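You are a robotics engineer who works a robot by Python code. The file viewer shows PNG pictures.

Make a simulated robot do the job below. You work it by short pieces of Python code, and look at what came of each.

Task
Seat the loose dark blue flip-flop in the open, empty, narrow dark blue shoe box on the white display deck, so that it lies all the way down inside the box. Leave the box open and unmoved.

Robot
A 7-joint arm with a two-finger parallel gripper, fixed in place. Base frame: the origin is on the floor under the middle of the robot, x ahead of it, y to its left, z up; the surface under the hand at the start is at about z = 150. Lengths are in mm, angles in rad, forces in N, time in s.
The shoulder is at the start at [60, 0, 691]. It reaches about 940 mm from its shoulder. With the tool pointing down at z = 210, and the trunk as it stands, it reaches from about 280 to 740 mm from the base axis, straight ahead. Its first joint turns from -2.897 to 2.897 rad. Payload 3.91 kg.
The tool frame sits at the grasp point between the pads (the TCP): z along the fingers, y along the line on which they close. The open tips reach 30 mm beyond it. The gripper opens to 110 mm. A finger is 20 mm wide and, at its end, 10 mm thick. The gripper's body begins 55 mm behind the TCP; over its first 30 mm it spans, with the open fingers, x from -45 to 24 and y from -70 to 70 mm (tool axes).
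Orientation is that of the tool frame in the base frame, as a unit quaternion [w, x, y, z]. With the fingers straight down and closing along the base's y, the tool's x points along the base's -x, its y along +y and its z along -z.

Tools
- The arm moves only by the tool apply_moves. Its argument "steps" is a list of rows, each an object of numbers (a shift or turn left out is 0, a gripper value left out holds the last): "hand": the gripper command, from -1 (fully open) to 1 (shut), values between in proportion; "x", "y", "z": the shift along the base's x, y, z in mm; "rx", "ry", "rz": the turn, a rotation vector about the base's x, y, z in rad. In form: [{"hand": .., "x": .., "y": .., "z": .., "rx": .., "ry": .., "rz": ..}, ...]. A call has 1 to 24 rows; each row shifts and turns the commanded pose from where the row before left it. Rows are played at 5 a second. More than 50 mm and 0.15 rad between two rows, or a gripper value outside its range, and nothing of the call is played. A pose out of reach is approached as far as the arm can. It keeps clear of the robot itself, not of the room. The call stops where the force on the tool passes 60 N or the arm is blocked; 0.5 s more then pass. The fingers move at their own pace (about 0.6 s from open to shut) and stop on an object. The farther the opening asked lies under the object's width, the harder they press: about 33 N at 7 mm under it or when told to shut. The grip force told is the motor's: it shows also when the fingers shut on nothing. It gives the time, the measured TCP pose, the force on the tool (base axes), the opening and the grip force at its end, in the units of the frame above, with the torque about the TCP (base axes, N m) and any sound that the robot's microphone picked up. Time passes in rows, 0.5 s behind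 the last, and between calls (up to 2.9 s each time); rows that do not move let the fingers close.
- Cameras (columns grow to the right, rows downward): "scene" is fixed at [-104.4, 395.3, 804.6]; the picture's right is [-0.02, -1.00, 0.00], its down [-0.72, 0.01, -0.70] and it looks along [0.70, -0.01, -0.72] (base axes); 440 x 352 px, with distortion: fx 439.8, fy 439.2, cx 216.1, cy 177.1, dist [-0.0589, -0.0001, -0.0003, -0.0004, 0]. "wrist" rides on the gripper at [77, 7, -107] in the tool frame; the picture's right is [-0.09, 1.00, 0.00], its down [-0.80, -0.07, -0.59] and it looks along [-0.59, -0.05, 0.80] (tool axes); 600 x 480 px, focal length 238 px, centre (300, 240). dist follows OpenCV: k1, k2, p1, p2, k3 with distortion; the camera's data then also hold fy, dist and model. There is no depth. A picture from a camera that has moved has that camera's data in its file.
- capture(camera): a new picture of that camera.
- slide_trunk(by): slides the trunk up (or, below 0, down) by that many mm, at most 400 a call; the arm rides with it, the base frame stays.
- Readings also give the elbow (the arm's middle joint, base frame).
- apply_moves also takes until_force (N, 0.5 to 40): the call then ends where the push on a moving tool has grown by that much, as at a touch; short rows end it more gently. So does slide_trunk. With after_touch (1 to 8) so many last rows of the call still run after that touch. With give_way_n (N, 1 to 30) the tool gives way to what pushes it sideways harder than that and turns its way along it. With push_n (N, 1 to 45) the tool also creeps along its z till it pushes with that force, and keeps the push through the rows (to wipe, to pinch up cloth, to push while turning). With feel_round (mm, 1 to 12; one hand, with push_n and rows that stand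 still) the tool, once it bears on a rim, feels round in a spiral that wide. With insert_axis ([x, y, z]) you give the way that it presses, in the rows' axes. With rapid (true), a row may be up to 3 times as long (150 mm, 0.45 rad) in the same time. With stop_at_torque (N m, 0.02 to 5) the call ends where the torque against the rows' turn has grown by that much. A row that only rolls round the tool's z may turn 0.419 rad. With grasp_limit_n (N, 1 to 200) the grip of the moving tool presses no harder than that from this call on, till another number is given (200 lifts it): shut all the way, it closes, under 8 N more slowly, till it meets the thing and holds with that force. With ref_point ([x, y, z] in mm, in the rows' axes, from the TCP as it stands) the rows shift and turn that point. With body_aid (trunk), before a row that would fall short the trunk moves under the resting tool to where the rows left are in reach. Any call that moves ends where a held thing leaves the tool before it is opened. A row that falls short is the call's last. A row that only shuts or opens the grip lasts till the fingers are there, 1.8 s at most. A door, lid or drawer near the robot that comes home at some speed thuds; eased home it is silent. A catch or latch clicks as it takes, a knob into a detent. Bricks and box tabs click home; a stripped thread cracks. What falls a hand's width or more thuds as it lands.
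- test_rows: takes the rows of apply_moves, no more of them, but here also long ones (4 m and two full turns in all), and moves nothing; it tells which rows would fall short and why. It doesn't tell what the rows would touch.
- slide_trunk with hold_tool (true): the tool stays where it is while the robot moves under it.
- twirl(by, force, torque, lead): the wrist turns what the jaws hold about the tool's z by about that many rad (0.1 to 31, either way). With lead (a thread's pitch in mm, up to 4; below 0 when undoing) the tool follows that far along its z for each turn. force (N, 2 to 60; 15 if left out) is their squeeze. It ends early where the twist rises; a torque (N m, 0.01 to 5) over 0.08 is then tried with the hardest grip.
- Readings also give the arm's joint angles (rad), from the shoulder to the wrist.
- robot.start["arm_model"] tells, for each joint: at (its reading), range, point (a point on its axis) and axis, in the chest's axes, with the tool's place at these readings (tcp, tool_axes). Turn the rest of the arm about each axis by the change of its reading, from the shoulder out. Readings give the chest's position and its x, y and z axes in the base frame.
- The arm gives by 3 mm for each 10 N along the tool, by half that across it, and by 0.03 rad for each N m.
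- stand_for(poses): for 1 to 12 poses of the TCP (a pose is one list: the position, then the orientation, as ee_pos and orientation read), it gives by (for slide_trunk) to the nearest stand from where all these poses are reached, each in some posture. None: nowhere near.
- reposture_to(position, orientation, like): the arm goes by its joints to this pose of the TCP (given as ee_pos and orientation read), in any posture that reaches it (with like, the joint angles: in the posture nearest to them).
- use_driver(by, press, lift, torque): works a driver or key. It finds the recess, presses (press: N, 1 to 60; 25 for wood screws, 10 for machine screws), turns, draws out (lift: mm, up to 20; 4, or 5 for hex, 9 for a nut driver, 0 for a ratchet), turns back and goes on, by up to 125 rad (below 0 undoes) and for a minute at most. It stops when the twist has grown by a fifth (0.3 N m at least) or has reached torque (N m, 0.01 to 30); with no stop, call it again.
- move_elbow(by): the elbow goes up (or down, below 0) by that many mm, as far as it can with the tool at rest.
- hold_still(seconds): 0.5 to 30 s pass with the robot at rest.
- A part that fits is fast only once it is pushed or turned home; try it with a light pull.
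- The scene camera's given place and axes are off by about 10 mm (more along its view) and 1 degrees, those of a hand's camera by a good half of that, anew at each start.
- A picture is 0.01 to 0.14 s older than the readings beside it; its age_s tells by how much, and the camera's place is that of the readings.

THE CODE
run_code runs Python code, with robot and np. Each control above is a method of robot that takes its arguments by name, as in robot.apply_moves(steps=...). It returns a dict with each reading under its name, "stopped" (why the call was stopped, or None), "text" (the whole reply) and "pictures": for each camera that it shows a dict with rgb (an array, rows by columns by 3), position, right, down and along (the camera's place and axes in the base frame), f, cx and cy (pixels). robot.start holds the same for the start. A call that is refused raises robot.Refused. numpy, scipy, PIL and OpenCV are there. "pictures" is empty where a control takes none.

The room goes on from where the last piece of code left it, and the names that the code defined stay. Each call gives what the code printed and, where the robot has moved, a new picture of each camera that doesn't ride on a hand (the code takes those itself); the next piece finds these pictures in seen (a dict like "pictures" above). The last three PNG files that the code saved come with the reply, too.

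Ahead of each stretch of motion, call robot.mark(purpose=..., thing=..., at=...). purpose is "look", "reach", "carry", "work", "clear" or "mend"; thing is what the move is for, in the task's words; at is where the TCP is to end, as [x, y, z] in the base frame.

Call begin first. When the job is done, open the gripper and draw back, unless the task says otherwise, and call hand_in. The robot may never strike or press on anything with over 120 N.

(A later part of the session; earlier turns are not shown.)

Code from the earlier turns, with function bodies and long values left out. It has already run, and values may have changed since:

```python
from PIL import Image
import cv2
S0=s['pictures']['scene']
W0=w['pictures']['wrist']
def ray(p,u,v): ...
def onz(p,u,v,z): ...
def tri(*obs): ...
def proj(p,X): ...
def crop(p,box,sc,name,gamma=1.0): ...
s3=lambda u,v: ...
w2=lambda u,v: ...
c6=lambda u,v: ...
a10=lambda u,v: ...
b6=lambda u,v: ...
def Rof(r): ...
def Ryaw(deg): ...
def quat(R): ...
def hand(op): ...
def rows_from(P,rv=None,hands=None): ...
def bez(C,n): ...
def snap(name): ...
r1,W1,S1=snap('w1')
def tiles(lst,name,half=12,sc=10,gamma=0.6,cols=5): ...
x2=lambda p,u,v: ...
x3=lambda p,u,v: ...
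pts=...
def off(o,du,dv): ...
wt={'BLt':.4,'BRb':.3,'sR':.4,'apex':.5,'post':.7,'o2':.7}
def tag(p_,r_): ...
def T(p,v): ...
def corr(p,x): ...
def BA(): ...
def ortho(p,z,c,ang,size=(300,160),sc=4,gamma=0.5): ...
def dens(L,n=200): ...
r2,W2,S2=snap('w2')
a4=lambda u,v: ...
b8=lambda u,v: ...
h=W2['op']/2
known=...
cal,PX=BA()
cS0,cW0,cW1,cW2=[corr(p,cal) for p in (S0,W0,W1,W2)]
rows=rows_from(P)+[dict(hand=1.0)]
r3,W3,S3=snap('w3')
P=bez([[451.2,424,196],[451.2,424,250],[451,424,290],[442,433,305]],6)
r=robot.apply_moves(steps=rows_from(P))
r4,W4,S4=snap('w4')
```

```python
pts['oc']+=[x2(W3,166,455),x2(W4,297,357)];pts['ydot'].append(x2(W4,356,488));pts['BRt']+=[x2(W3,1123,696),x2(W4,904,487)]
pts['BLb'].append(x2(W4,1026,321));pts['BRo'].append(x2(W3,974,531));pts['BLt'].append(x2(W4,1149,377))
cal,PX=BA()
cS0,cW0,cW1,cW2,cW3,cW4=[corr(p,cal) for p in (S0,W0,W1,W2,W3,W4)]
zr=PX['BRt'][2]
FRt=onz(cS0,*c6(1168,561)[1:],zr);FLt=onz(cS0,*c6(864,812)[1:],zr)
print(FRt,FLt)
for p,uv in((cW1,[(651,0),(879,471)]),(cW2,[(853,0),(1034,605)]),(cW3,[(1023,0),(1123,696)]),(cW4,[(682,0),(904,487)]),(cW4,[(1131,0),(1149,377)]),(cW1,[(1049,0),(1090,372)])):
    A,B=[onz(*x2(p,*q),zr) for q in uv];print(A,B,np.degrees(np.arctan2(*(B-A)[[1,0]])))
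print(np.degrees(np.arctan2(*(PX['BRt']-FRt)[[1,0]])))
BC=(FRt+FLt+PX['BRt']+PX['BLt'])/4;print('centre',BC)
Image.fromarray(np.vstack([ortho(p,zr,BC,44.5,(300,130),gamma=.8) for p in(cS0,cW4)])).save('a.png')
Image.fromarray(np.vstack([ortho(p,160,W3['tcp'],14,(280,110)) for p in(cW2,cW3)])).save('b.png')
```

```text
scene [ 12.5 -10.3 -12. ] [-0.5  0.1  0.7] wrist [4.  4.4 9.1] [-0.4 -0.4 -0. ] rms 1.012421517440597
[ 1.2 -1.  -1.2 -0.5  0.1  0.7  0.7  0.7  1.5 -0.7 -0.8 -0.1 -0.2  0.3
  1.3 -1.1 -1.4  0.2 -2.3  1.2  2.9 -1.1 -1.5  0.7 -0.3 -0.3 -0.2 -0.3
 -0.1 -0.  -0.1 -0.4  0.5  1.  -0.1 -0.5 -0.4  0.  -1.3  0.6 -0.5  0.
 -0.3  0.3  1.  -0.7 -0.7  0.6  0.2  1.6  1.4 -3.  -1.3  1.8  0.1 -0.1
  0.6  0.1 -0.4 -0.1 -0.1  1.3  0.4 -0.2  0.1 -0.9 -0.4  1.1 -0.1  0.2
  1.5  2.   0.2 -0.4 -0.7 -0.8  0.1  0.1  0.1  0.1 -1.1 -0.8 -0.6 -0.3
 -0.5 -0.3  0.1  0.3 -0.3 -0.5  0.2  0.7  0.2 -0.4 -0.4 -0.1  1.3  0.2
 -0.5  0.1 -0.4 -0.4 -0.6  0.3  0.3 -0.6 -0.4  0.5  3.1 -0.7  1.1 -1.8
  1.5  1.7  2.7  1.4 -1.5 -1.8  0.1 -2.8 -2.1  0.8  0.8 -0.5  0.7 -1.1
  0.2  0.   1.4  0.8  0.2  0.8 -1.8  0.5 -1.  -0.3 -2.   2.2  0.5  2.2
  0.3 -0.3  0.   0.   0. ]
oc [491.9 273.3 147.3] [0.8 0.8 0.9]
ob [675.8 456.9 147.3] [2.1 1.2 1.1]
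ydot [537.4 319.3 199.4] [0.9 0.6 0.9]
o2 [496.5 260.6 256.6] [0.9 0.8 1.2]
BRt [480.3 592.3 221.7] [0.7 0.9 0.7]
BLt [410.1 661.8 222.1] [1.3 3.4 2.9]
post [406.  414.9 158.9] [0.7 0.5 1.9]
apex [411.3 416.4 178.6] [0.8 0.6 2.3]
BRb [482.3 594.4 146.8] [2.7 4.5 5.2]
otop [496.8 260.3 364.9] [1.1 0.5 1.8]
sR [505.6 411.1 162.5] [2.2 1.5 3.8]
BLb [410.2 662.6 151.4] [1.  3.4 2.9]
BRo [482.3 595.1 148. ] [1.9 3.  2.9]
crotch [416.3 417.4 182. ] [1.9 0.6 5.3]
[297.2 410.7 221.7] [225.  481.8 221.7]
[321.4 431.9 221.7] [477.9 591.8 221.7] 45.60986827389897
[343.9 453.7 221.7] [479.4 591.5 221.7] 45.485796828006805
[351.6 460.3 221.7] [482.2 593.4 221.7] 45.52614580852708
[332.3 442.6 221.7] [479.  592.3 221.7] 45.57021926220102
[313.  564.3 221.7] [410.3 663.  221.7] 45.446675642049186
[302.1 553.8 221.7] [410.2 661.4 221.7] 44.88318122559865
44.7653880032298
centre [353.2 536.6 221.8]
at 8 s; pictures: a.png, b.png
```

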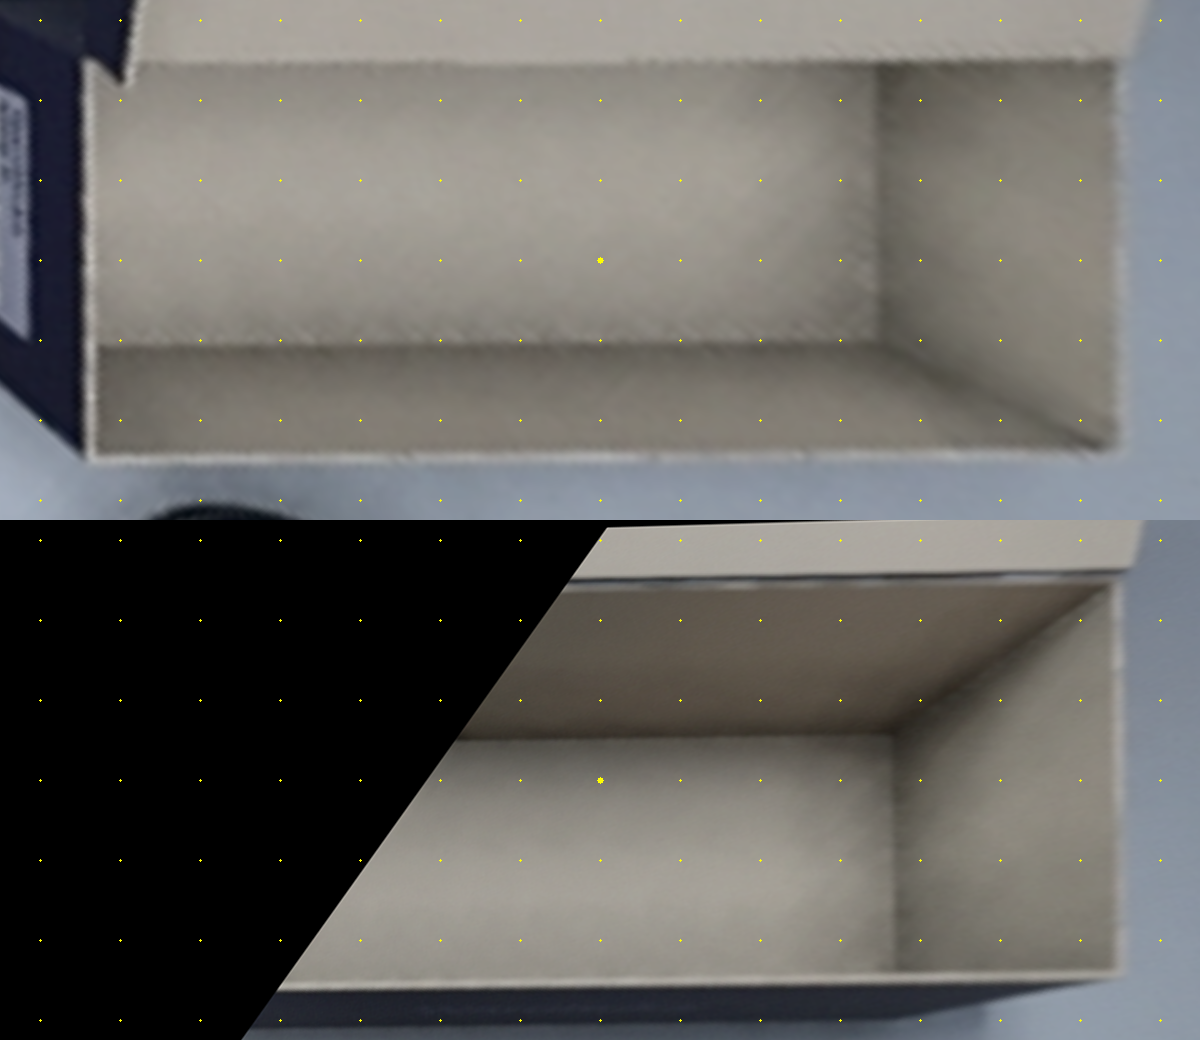

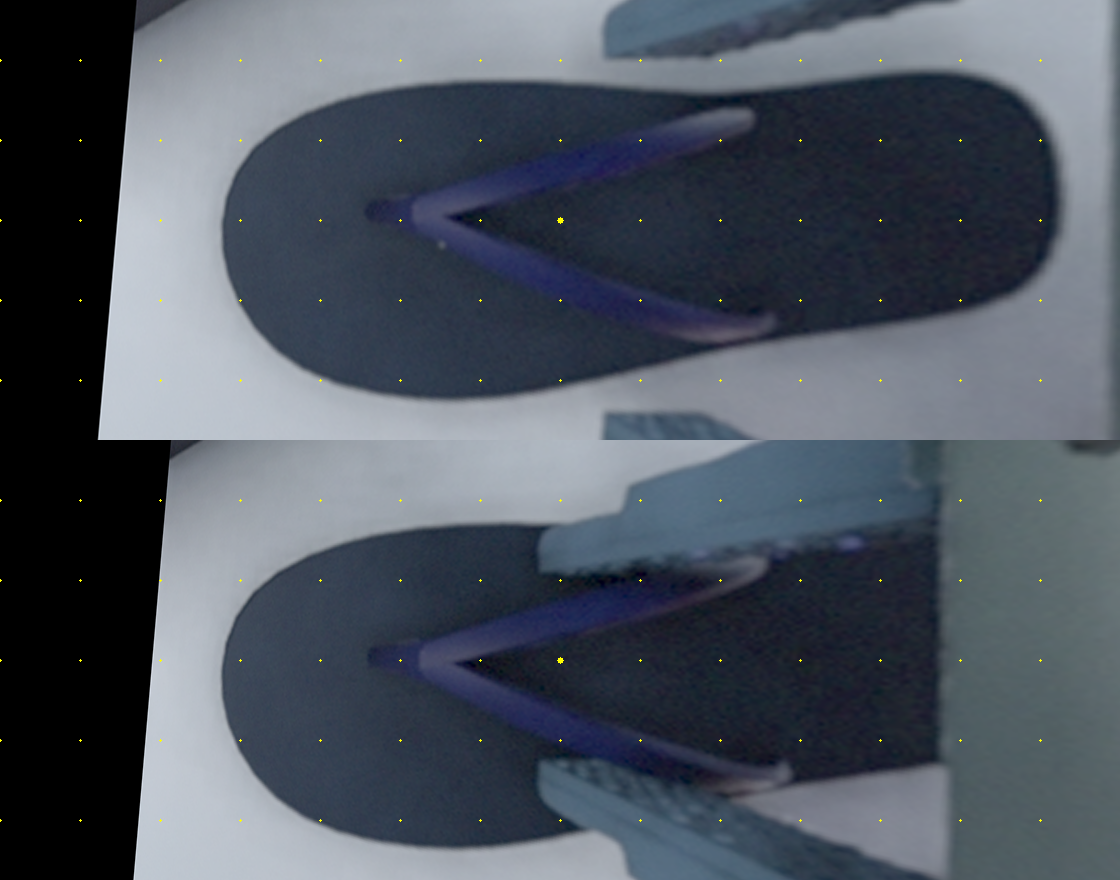

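```python
robot.mark(purpose='carry',thing='dark blue flip-flop',at=[338.2,525.5,286])
P=bez([r['ee_pos'],[400,472,312],[345,520,312],[338.2,525.5,286]],8)
rows=rows_from(P,[0,0,np.radians(43.3-14)])
t=robot.test_rows(steps=rows);print(t['text'])
if 'every row' in t['text']:
    r=robot.apply_moves(steps=rows);print(r['text'])
    r5,W5,S5=snap('w5');tag(W5,r)
    print(W5['R'].inv().apply(W5['position']-W5['tcp']))
    crop(S5,(0,110,220,345),5,'b.png',0.7)
```

```text
every row is in reach
time_s: 9.8
ee_pos: [339.2, 526.4, 284.5]
orientation: [-0.002, -0.367, 0.93, 0.002]
wrist_force: [0.4, 0.2, -0.9]
moment: [0.01, 0.01, 0.04]
opening: 43.6
grip_force: 15.2
joint angles: [-1.03, 1.278, 0.084, 1.297, -0.141, 0.572, 0.422]
elbow: [249.2, 324.5, 765.1]
joints allow a turn about the tool's z of: [3.316, -4.014]
trunk travel left (down, up): [-136.0, 474.0]
chest position: [0.1, 0.5, 690.2]
chest axes: [[1.0, 0.0, -0.0001], [0.0, 1.0, -0.0004], [0.0001, 0.0004, 1.0]]
[  78.4    6.6 -108.6]
at 10 s; pictures: scene, w5.png, b.png
```

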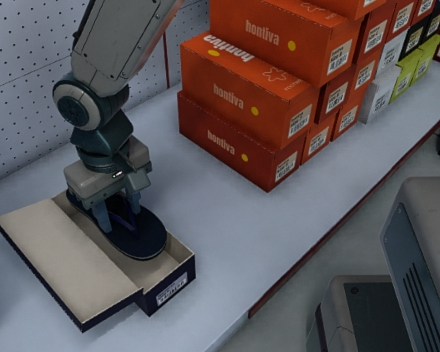

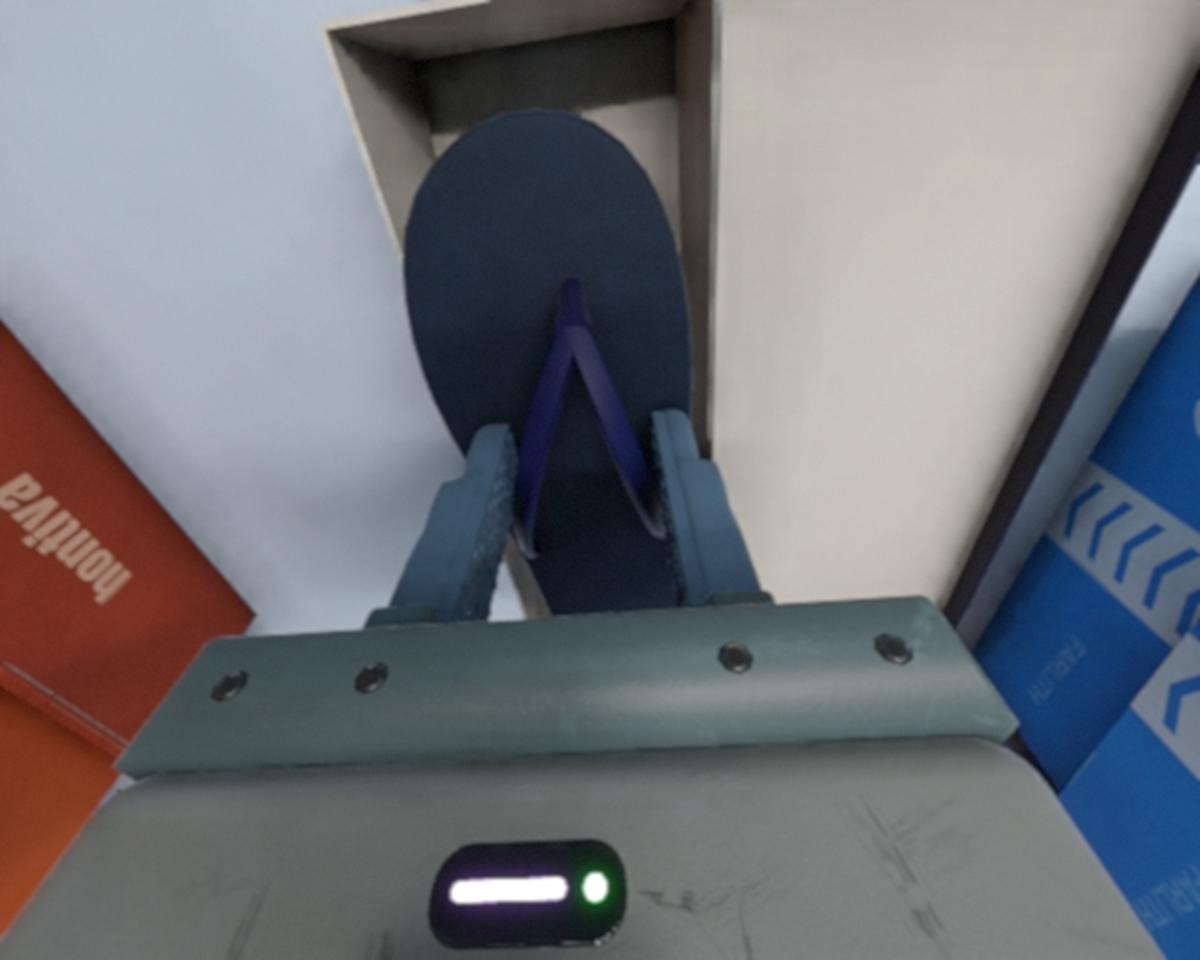

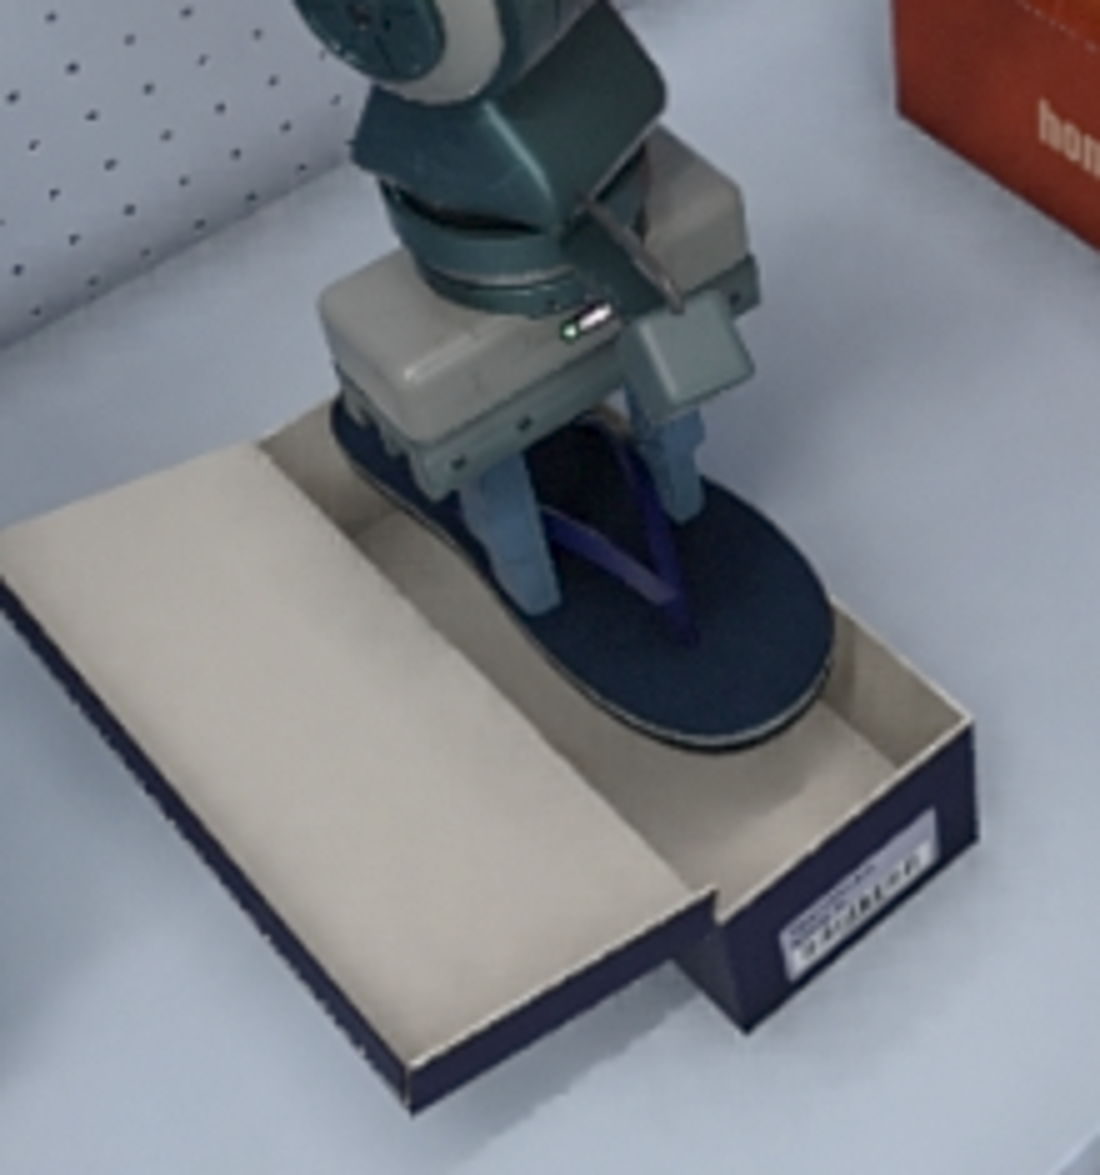

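```python
cW5=corr(W5,cal)
tcp5=W5['position']-W5['R'].apply([77.6,7,-107.3]);print(tcp5,W5['tcp'])
Image.fromarray(np.vstack([ortho(cW5,z,tcp5,45.3,(300,120),gamma=.7) for z in(221.7,tcp5[2]-36,149.5)])).save('a.png')
crop(W5,(150,0,380,110),5,'b.png',0.6)
```

```text
[338.9 525.5 285.8] [339.2 526.4 284.5]
at 10 s; pictures: a.png, b.png
```

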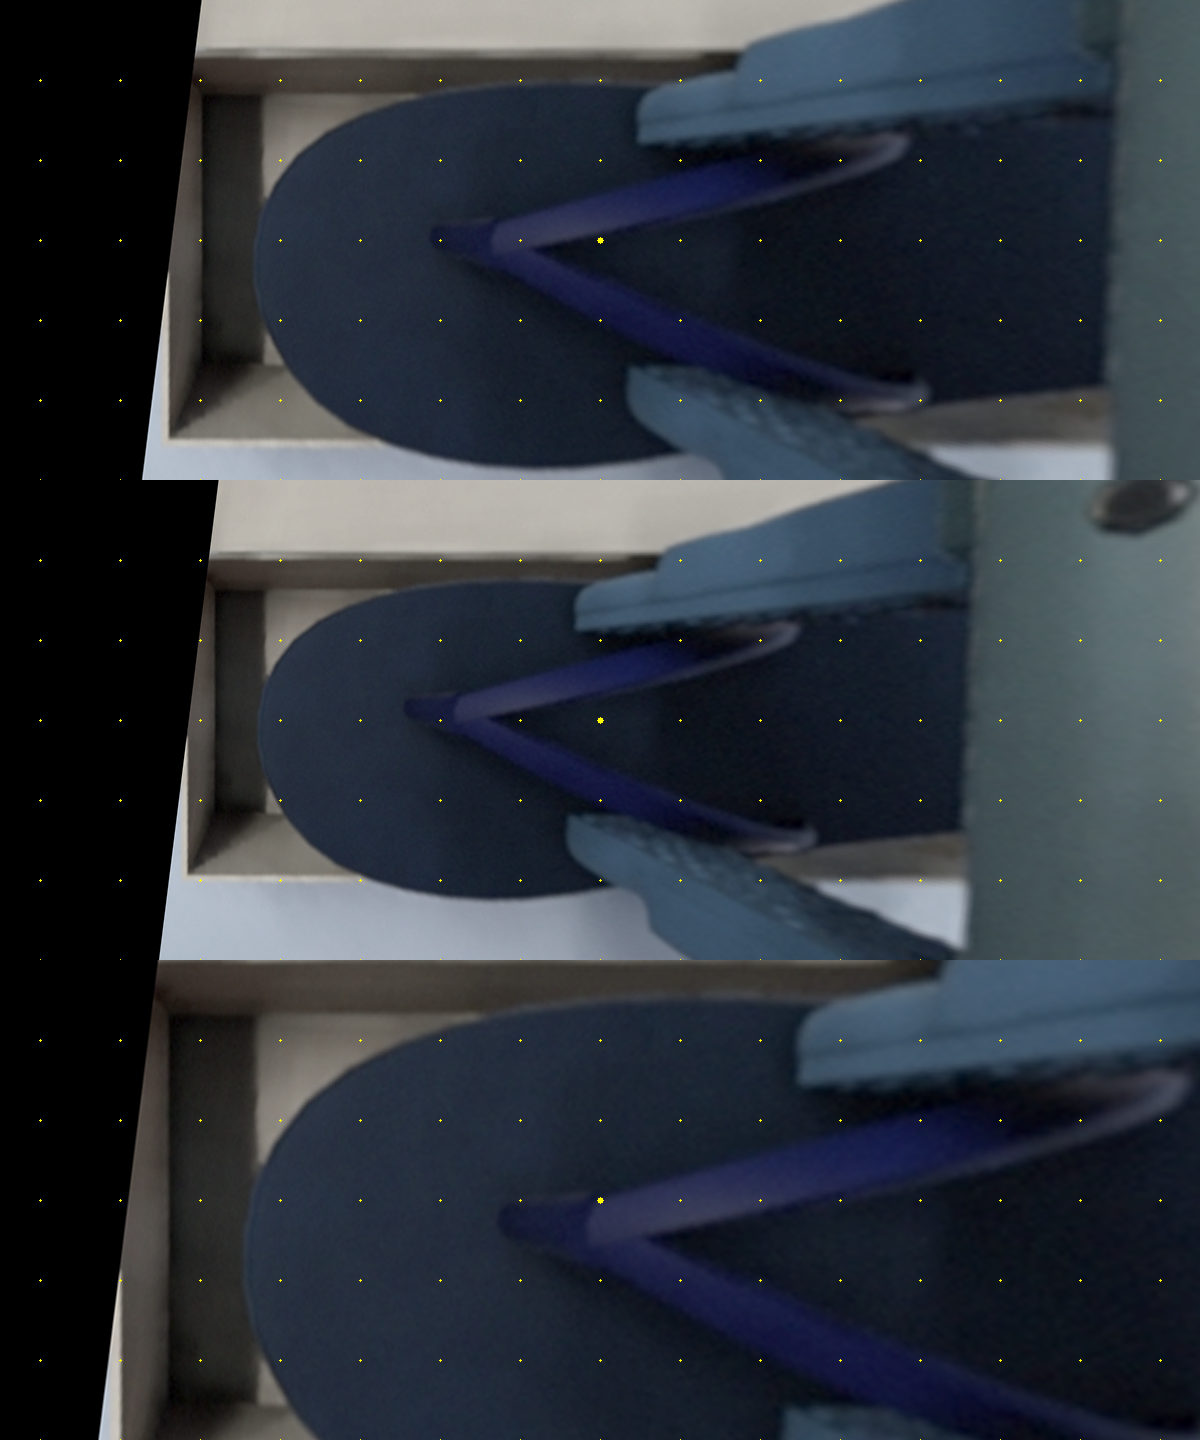

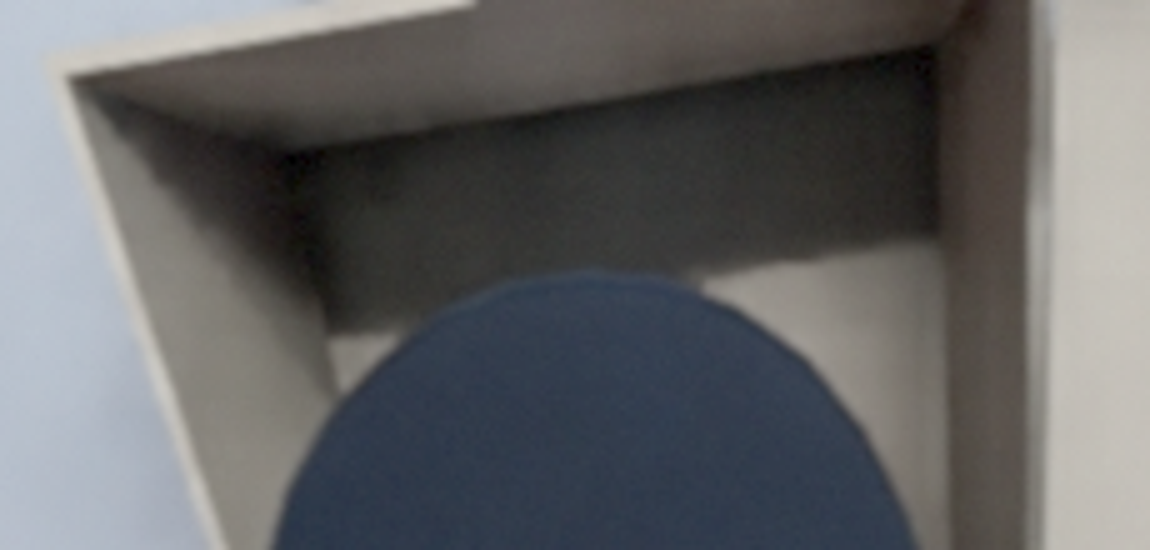

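```python
robot.mark(purpose='carry',thing='dark blue flip-flop',at=[338,525.5,197])
rows=[dict(z=-20.,x=.4,y=-.3),dict(z=-20.),dict(z=-20.),dict(z=-15.),dict(z=-5.),dict(z=-4.),dict(z=-3.),dict(z=-2.),dict(z=-1.5),dict(z=-1.5)]
r=robot.apply_moves(steps=rows,until_force=3);print(r['text'],r['stopped'])
r6,W6,S6=snap('w6');tag(W6,r)
cW6=corr(W6,cal);tcp6=W6['position']-W6['R'].apply([77.6,7,-107.3]);print(tcp6)
Image.fromarray(np.vstack([ortho(cW6,z,tcp6,45.3,(300,120),gamma=.6) for z in(221.7,tcp6[2]-36,149.5)])).save('a.png')
crop(S6,(0,110,220,345),5,'b.png',0.7)
```

```text
time_s: 14.2
ee_pos: [337.1, 525.0, 199.3]
orientation: [-0.001, -0.367, 0.93, 0.002]
wrist_force: [0.4, 0.3, 0.9]
moment: [0.01, 0.0, -0.01]
opening: 43.6
grip_force: 14.5
joint angles: [-1.04, 1.484, 0.077, 1.124, -0.143, 0.538, 0.419]
elbow: [252.0, 332.1, 687.3]
joints allow a turn about the tool's z of: [3.142, -3.84]
trunk travel left (down, up): [-136.0, 474.0]
chest position: [0.0, 0.4, 690.2]
chest axes: [[1.0, 0.0, 0.0], [0.0, 1.0, -0.0003], [0.0, 0.0003, 1.0]]
stopped in row 8: the force on the tool changed by as much as was asked; the commanded pose now lies on the row's line, as far along as the tool got stopped in row 8: the force on the tool changed by as much as was asked; the commanded pose now lies on the row's line, as far along as the tool got
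[337.7 526.  199.2]
at 14 s; pictures: scene, w6.png, a.png, b.png
```

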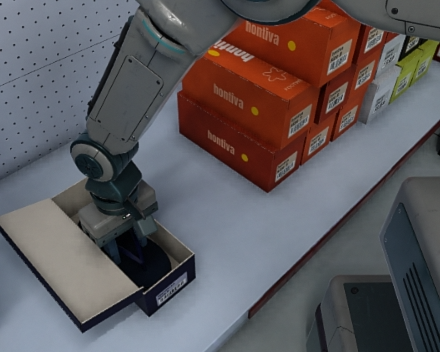

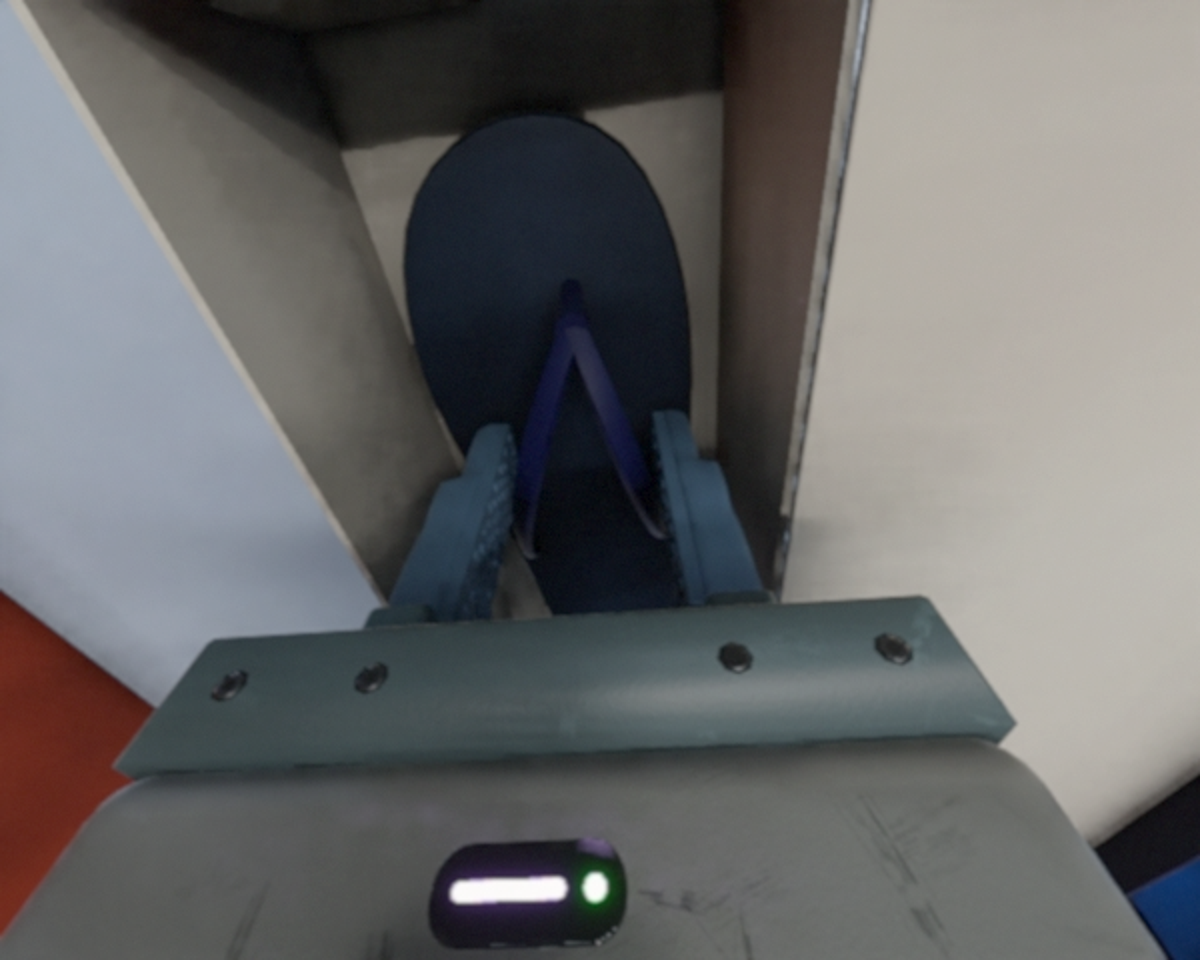

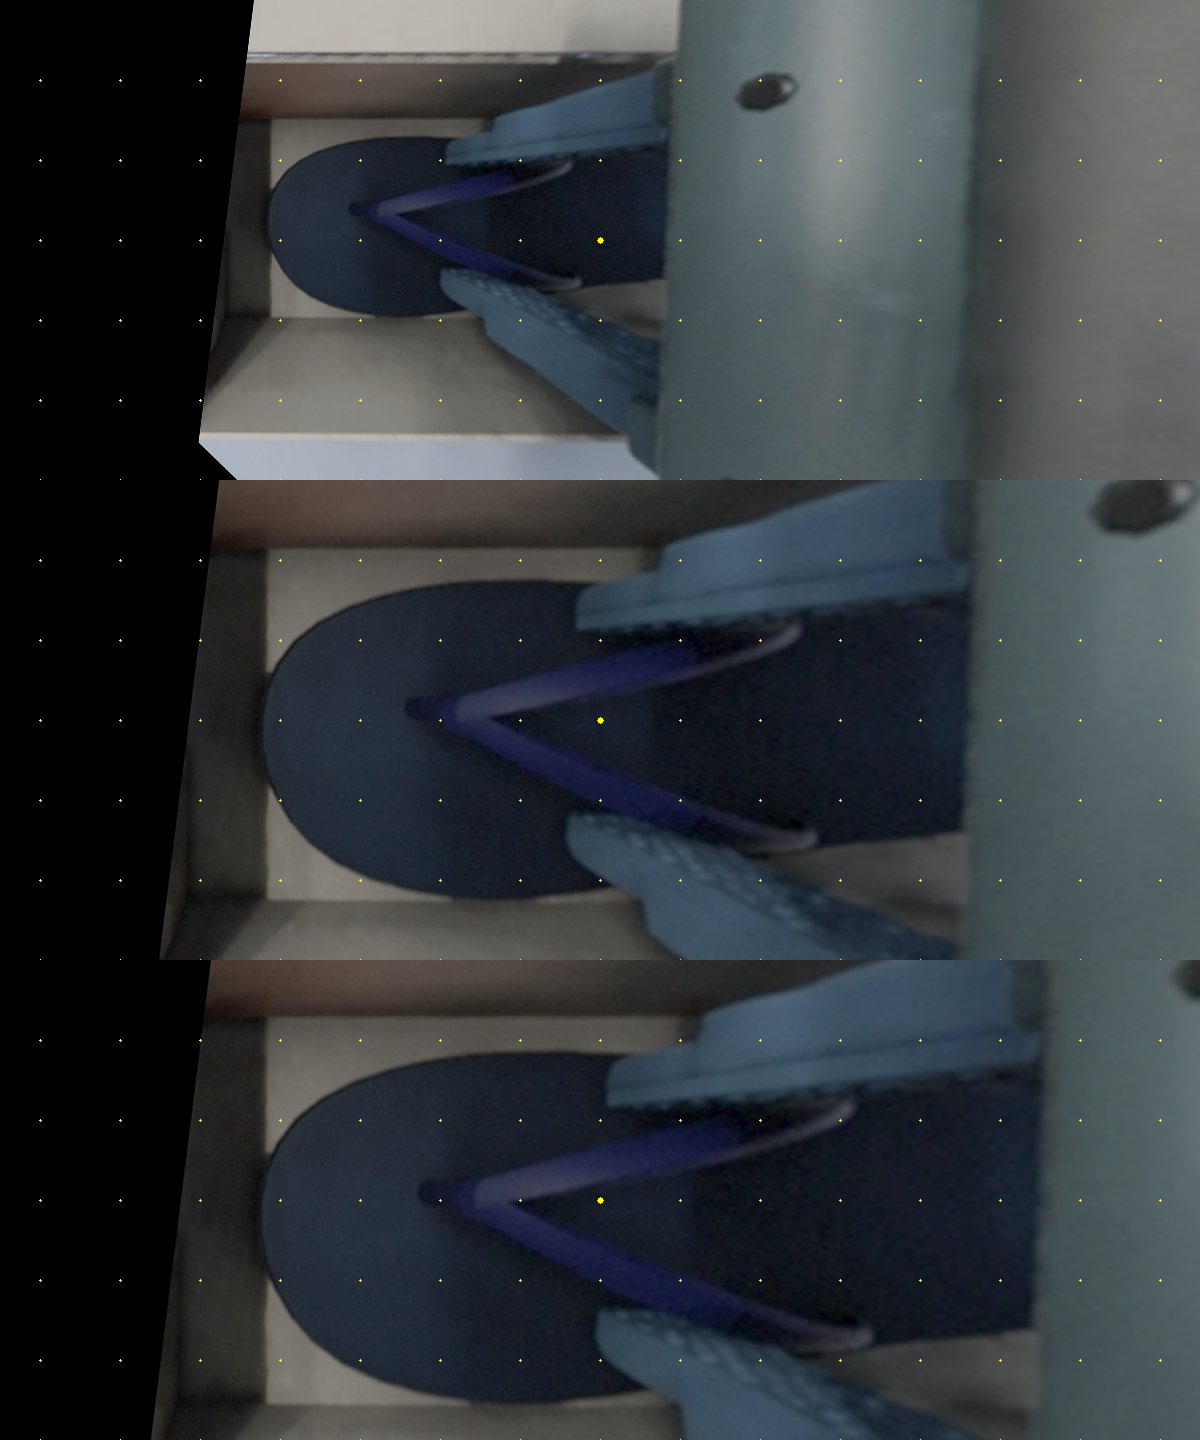

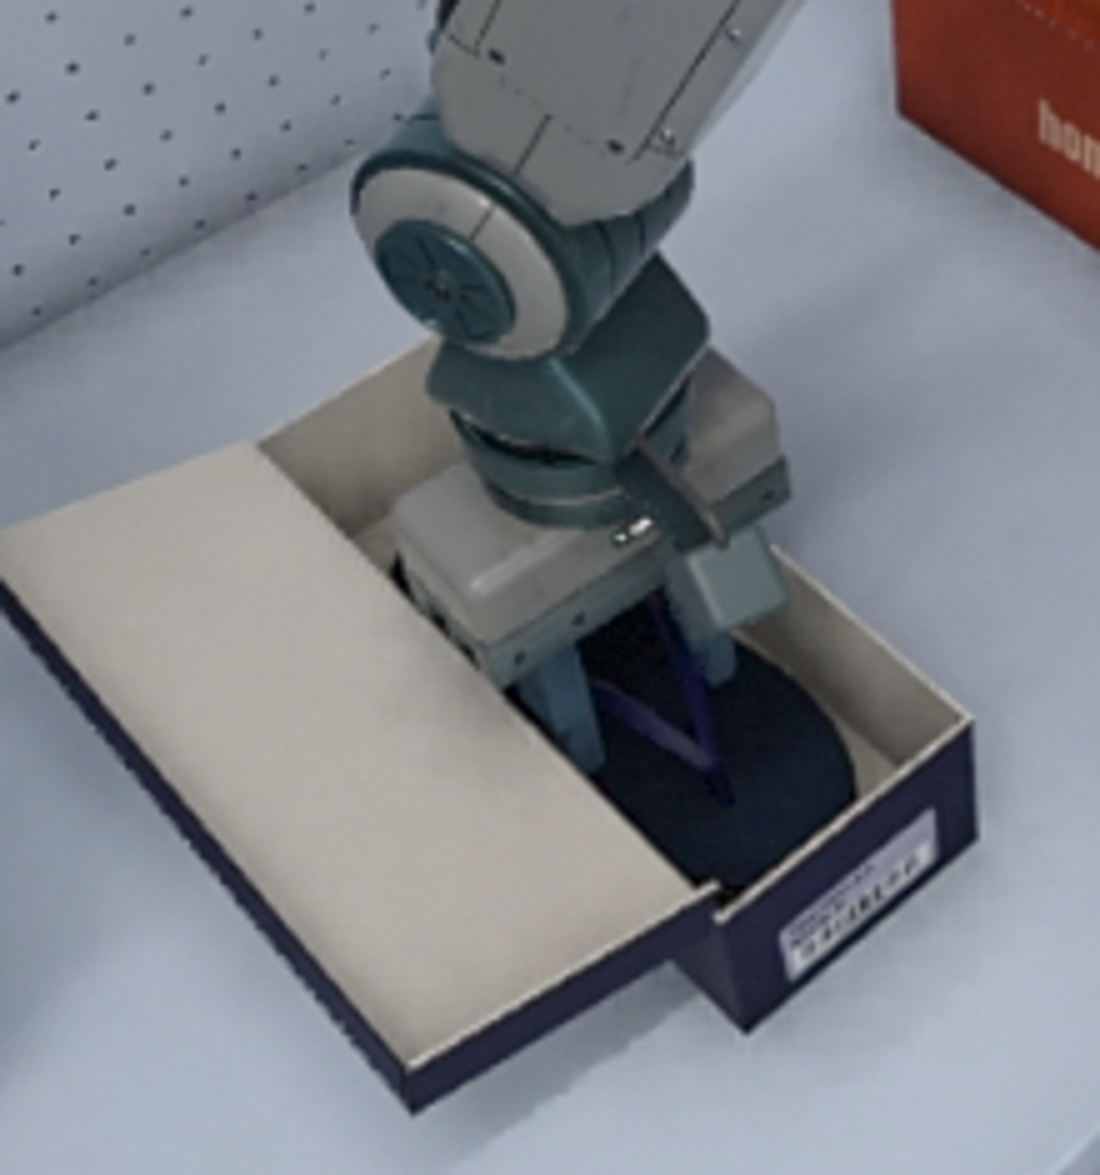

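```python
robot.mark(purpose='clear',thing='dark blue flip-flop',at=[338,525,350])
h=hand(51.5)
rows=[dict(hand=h,x=.5,y=-.5),dict(hand=h),dict(hand=h),dict(z=4.),dict(z=10.),dict(z=18.),dict(z=26.),dict(z=32.),dict(z=32.),dict(z=20.),dict(z=9.)]
r=robot.apply_moves(steps=rows);print(r['text'],r['stopped'])
r7,W7,S7=snap('w7');tag(W7,r)
crop(S7,(0,110,220,345),5,'b.png',0.7)
```

```text
time_s: 17.0
ee_pos: [338.2, 523.8, 349.2]
orientation: [0.0, -0.371, 0.929, 0.002]
wrist_force: [0.4, -0.2, -0.4]
moment: [0.02, 0.02, -0.01]
opening: 51.2
grip_force: 0.0
joint angles: [-1.025, 1.131, 0.089, 1.396, -0.134, 0.618, 0.412]
elbow: [243.7, 308.5, 817.8]
joints allow a turn about the tool's z of: [3.316, -4.014]
trunk travel left (down, up): [-136.0, 474.0]
chest position: [0.0, 0.4, 690.2]
chest axes: [[1.0, 0.0, -0.0001], [0.0, 1.0, -0.0003], [0.0001, 0.0003, 1.0]] None
at 17 s; pictures: scene, w7.png, b.png
```

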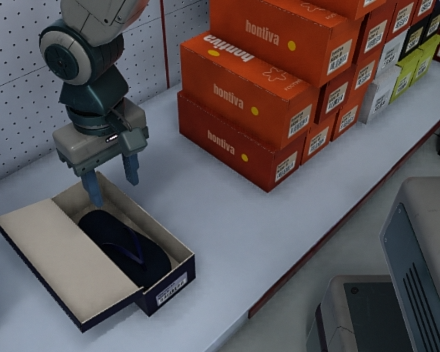

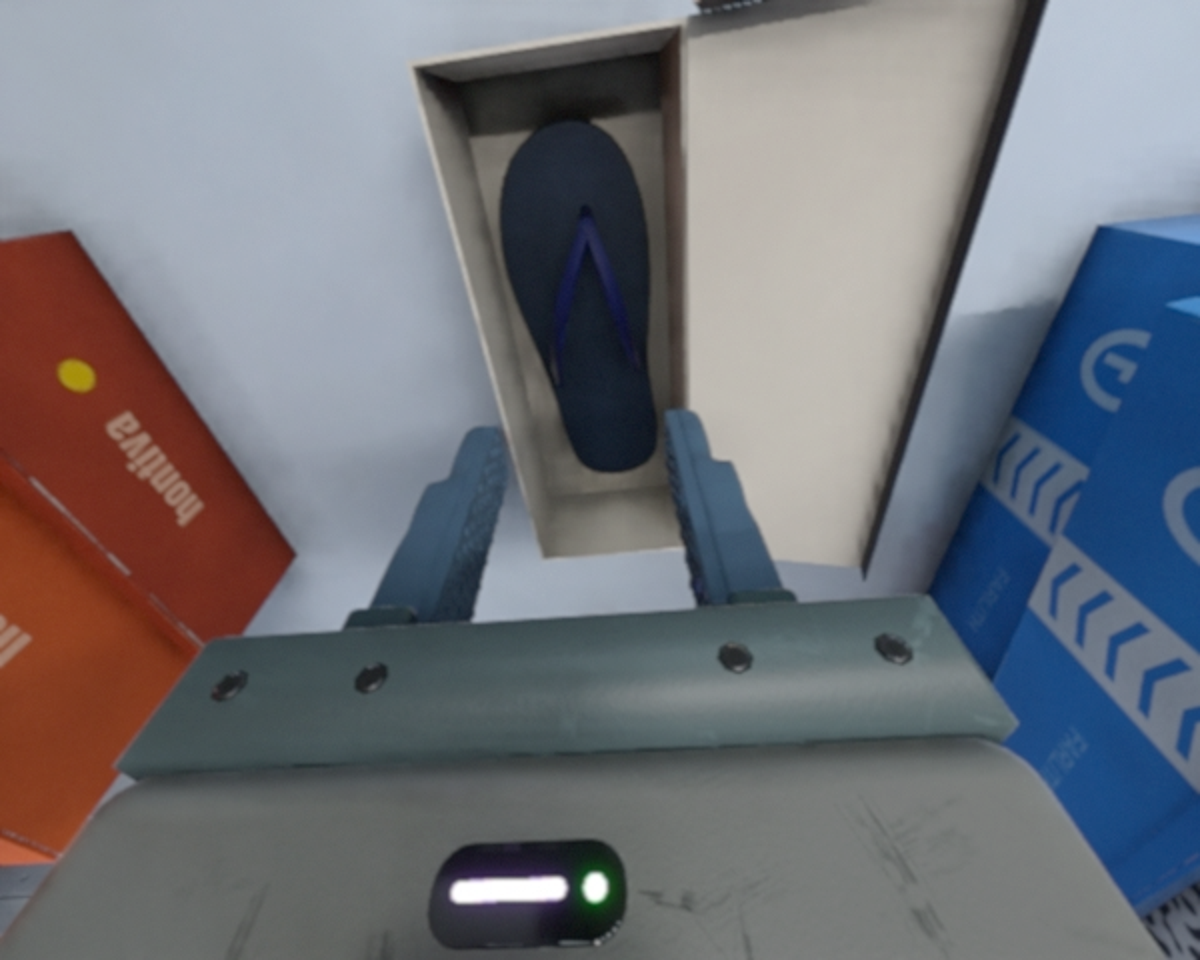

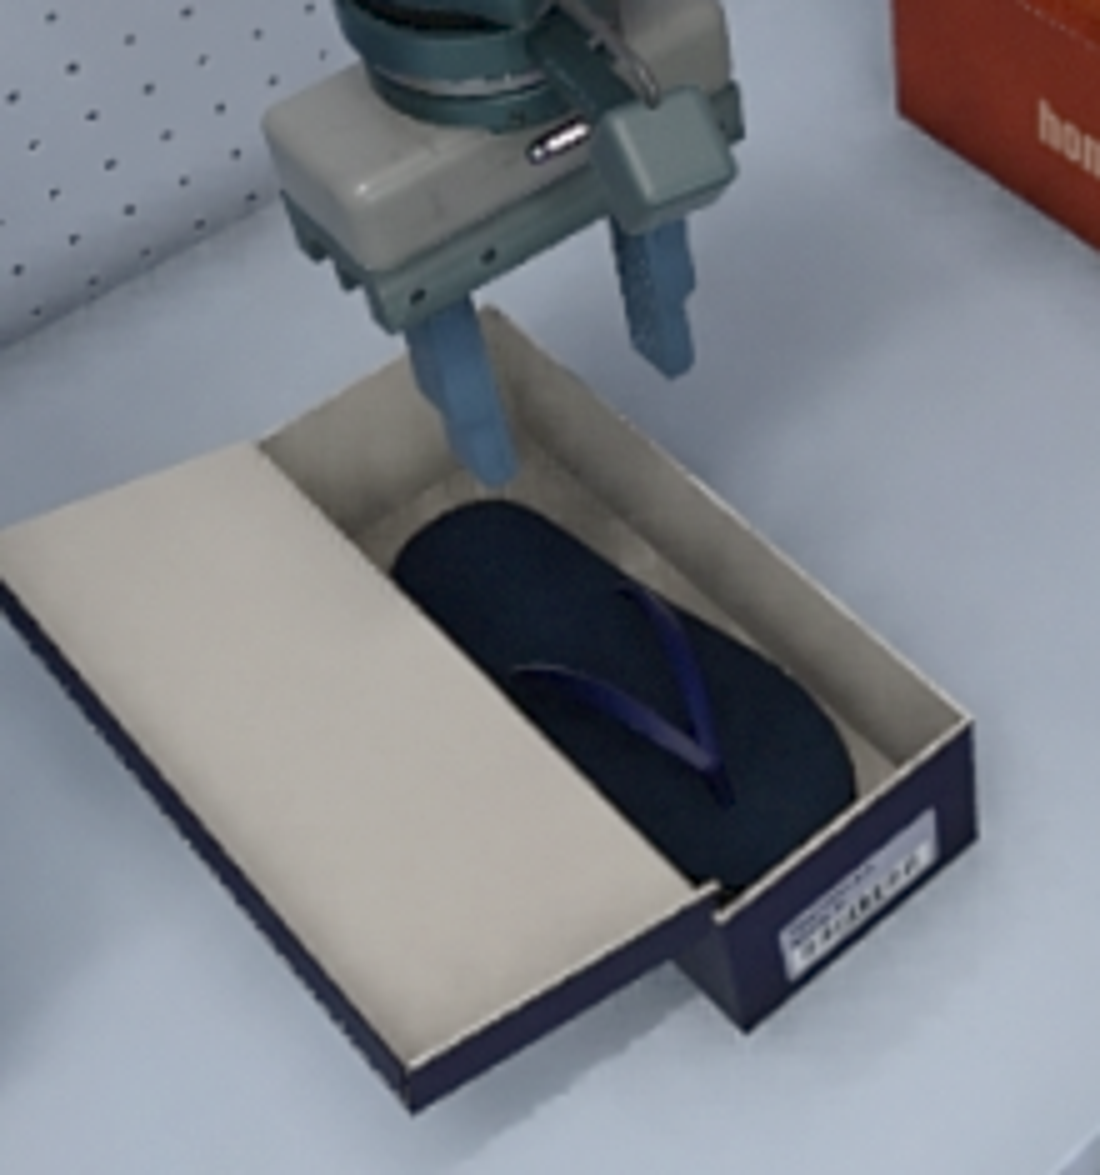

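```python
robot.mark(purpose='clear',thing='dark blue flip-flop',at=[322,500,395])
P=bez([[338,524,350],[336,521,380],[322,500,395]],4)
r=robot.apply_moves(steps=rows_from(P,None,-1));print(r['text'])
r8,W8,S8=snap('w8')
g=lambda p:cv2.cvtColor(p['rgb'],cv2.COLOR_RGB2GRAY)
Image.fromarray(np.dstack([g(S0),g(S8),g(S8)])).resize((1320,1056),Image.BICUBIC).save('cmp.png')
```

```text
time_s: 18.3
ee_pos: [321.3, 500.4, 393.3]
orientation: [0.002, -0.372, 0.928, 0.002]
wrist_force: [-0.3, -0.6, -0.1]
moment: [0.03, -0.01, 0.0]
opening: 109.7
grip_force: 0.0
joint angles: [-1.026, 0.984, 0.091, 1.567, -0.131, 0.592, 0.424]
elbow: [231.8, 291.1, 867.7]
joints allow a turn about the tool's z of: [3.316, -4.014]
trunk travel left (down, up): [-136.0, 474.0]
chest position: [0.0, 0.4, 690.2]
chest axes: [[1.0, 0.0, 0.0], [0.0, 1.0, -0.0003], [0.0, 0.0003, 1.0]]
at 18 s; pictures: scene, w8.png, cmp.png
```

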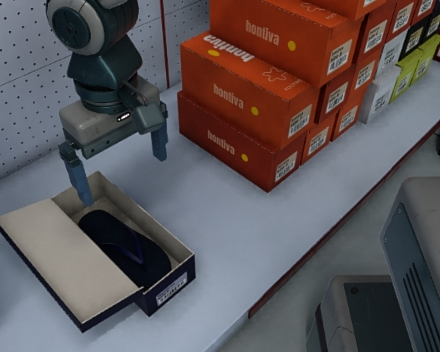

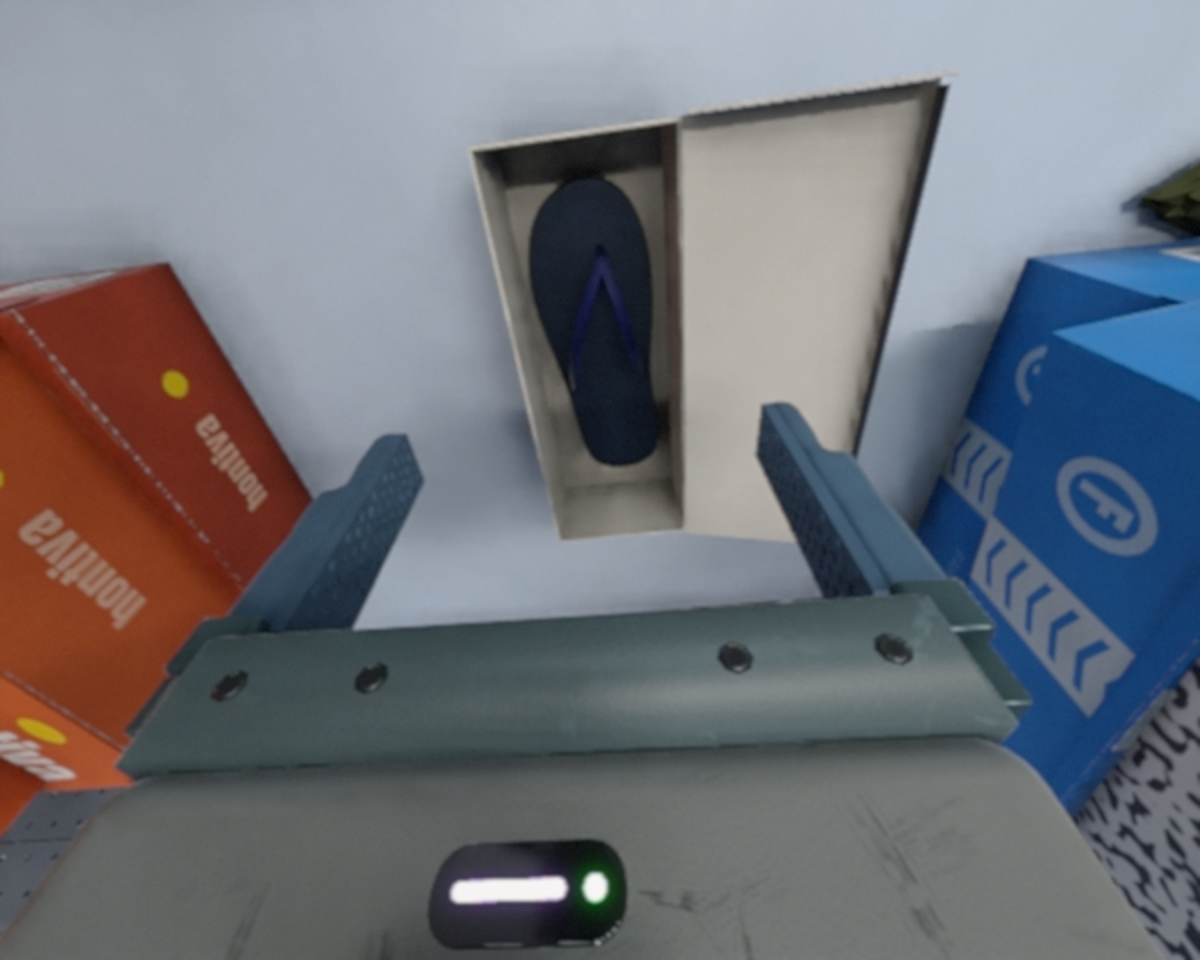

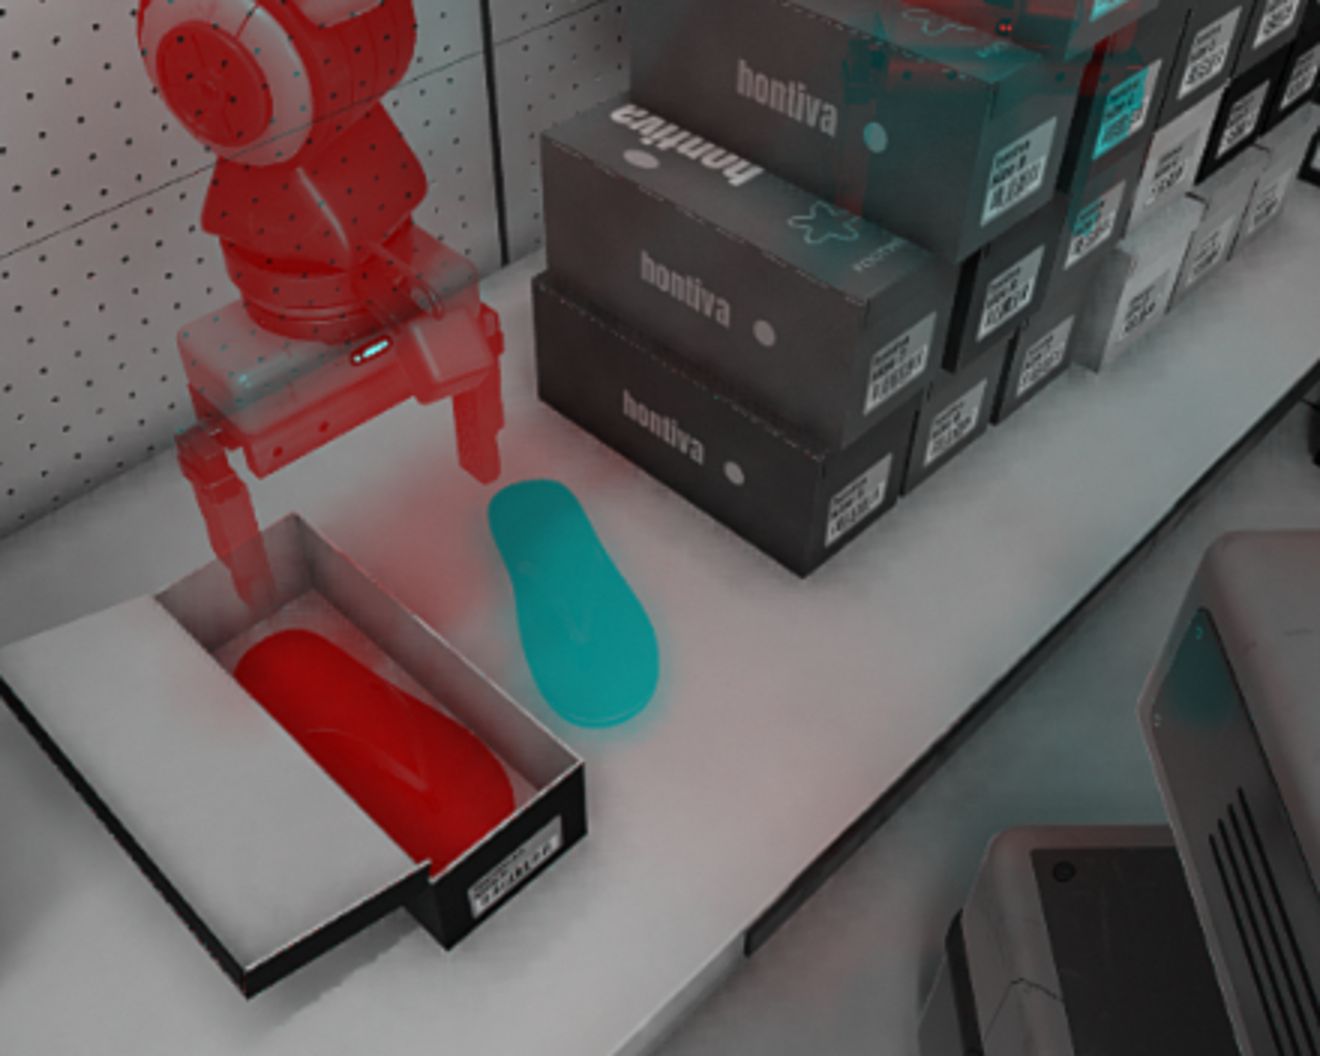

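Request:
hand_in()

```text
Handed in.
```

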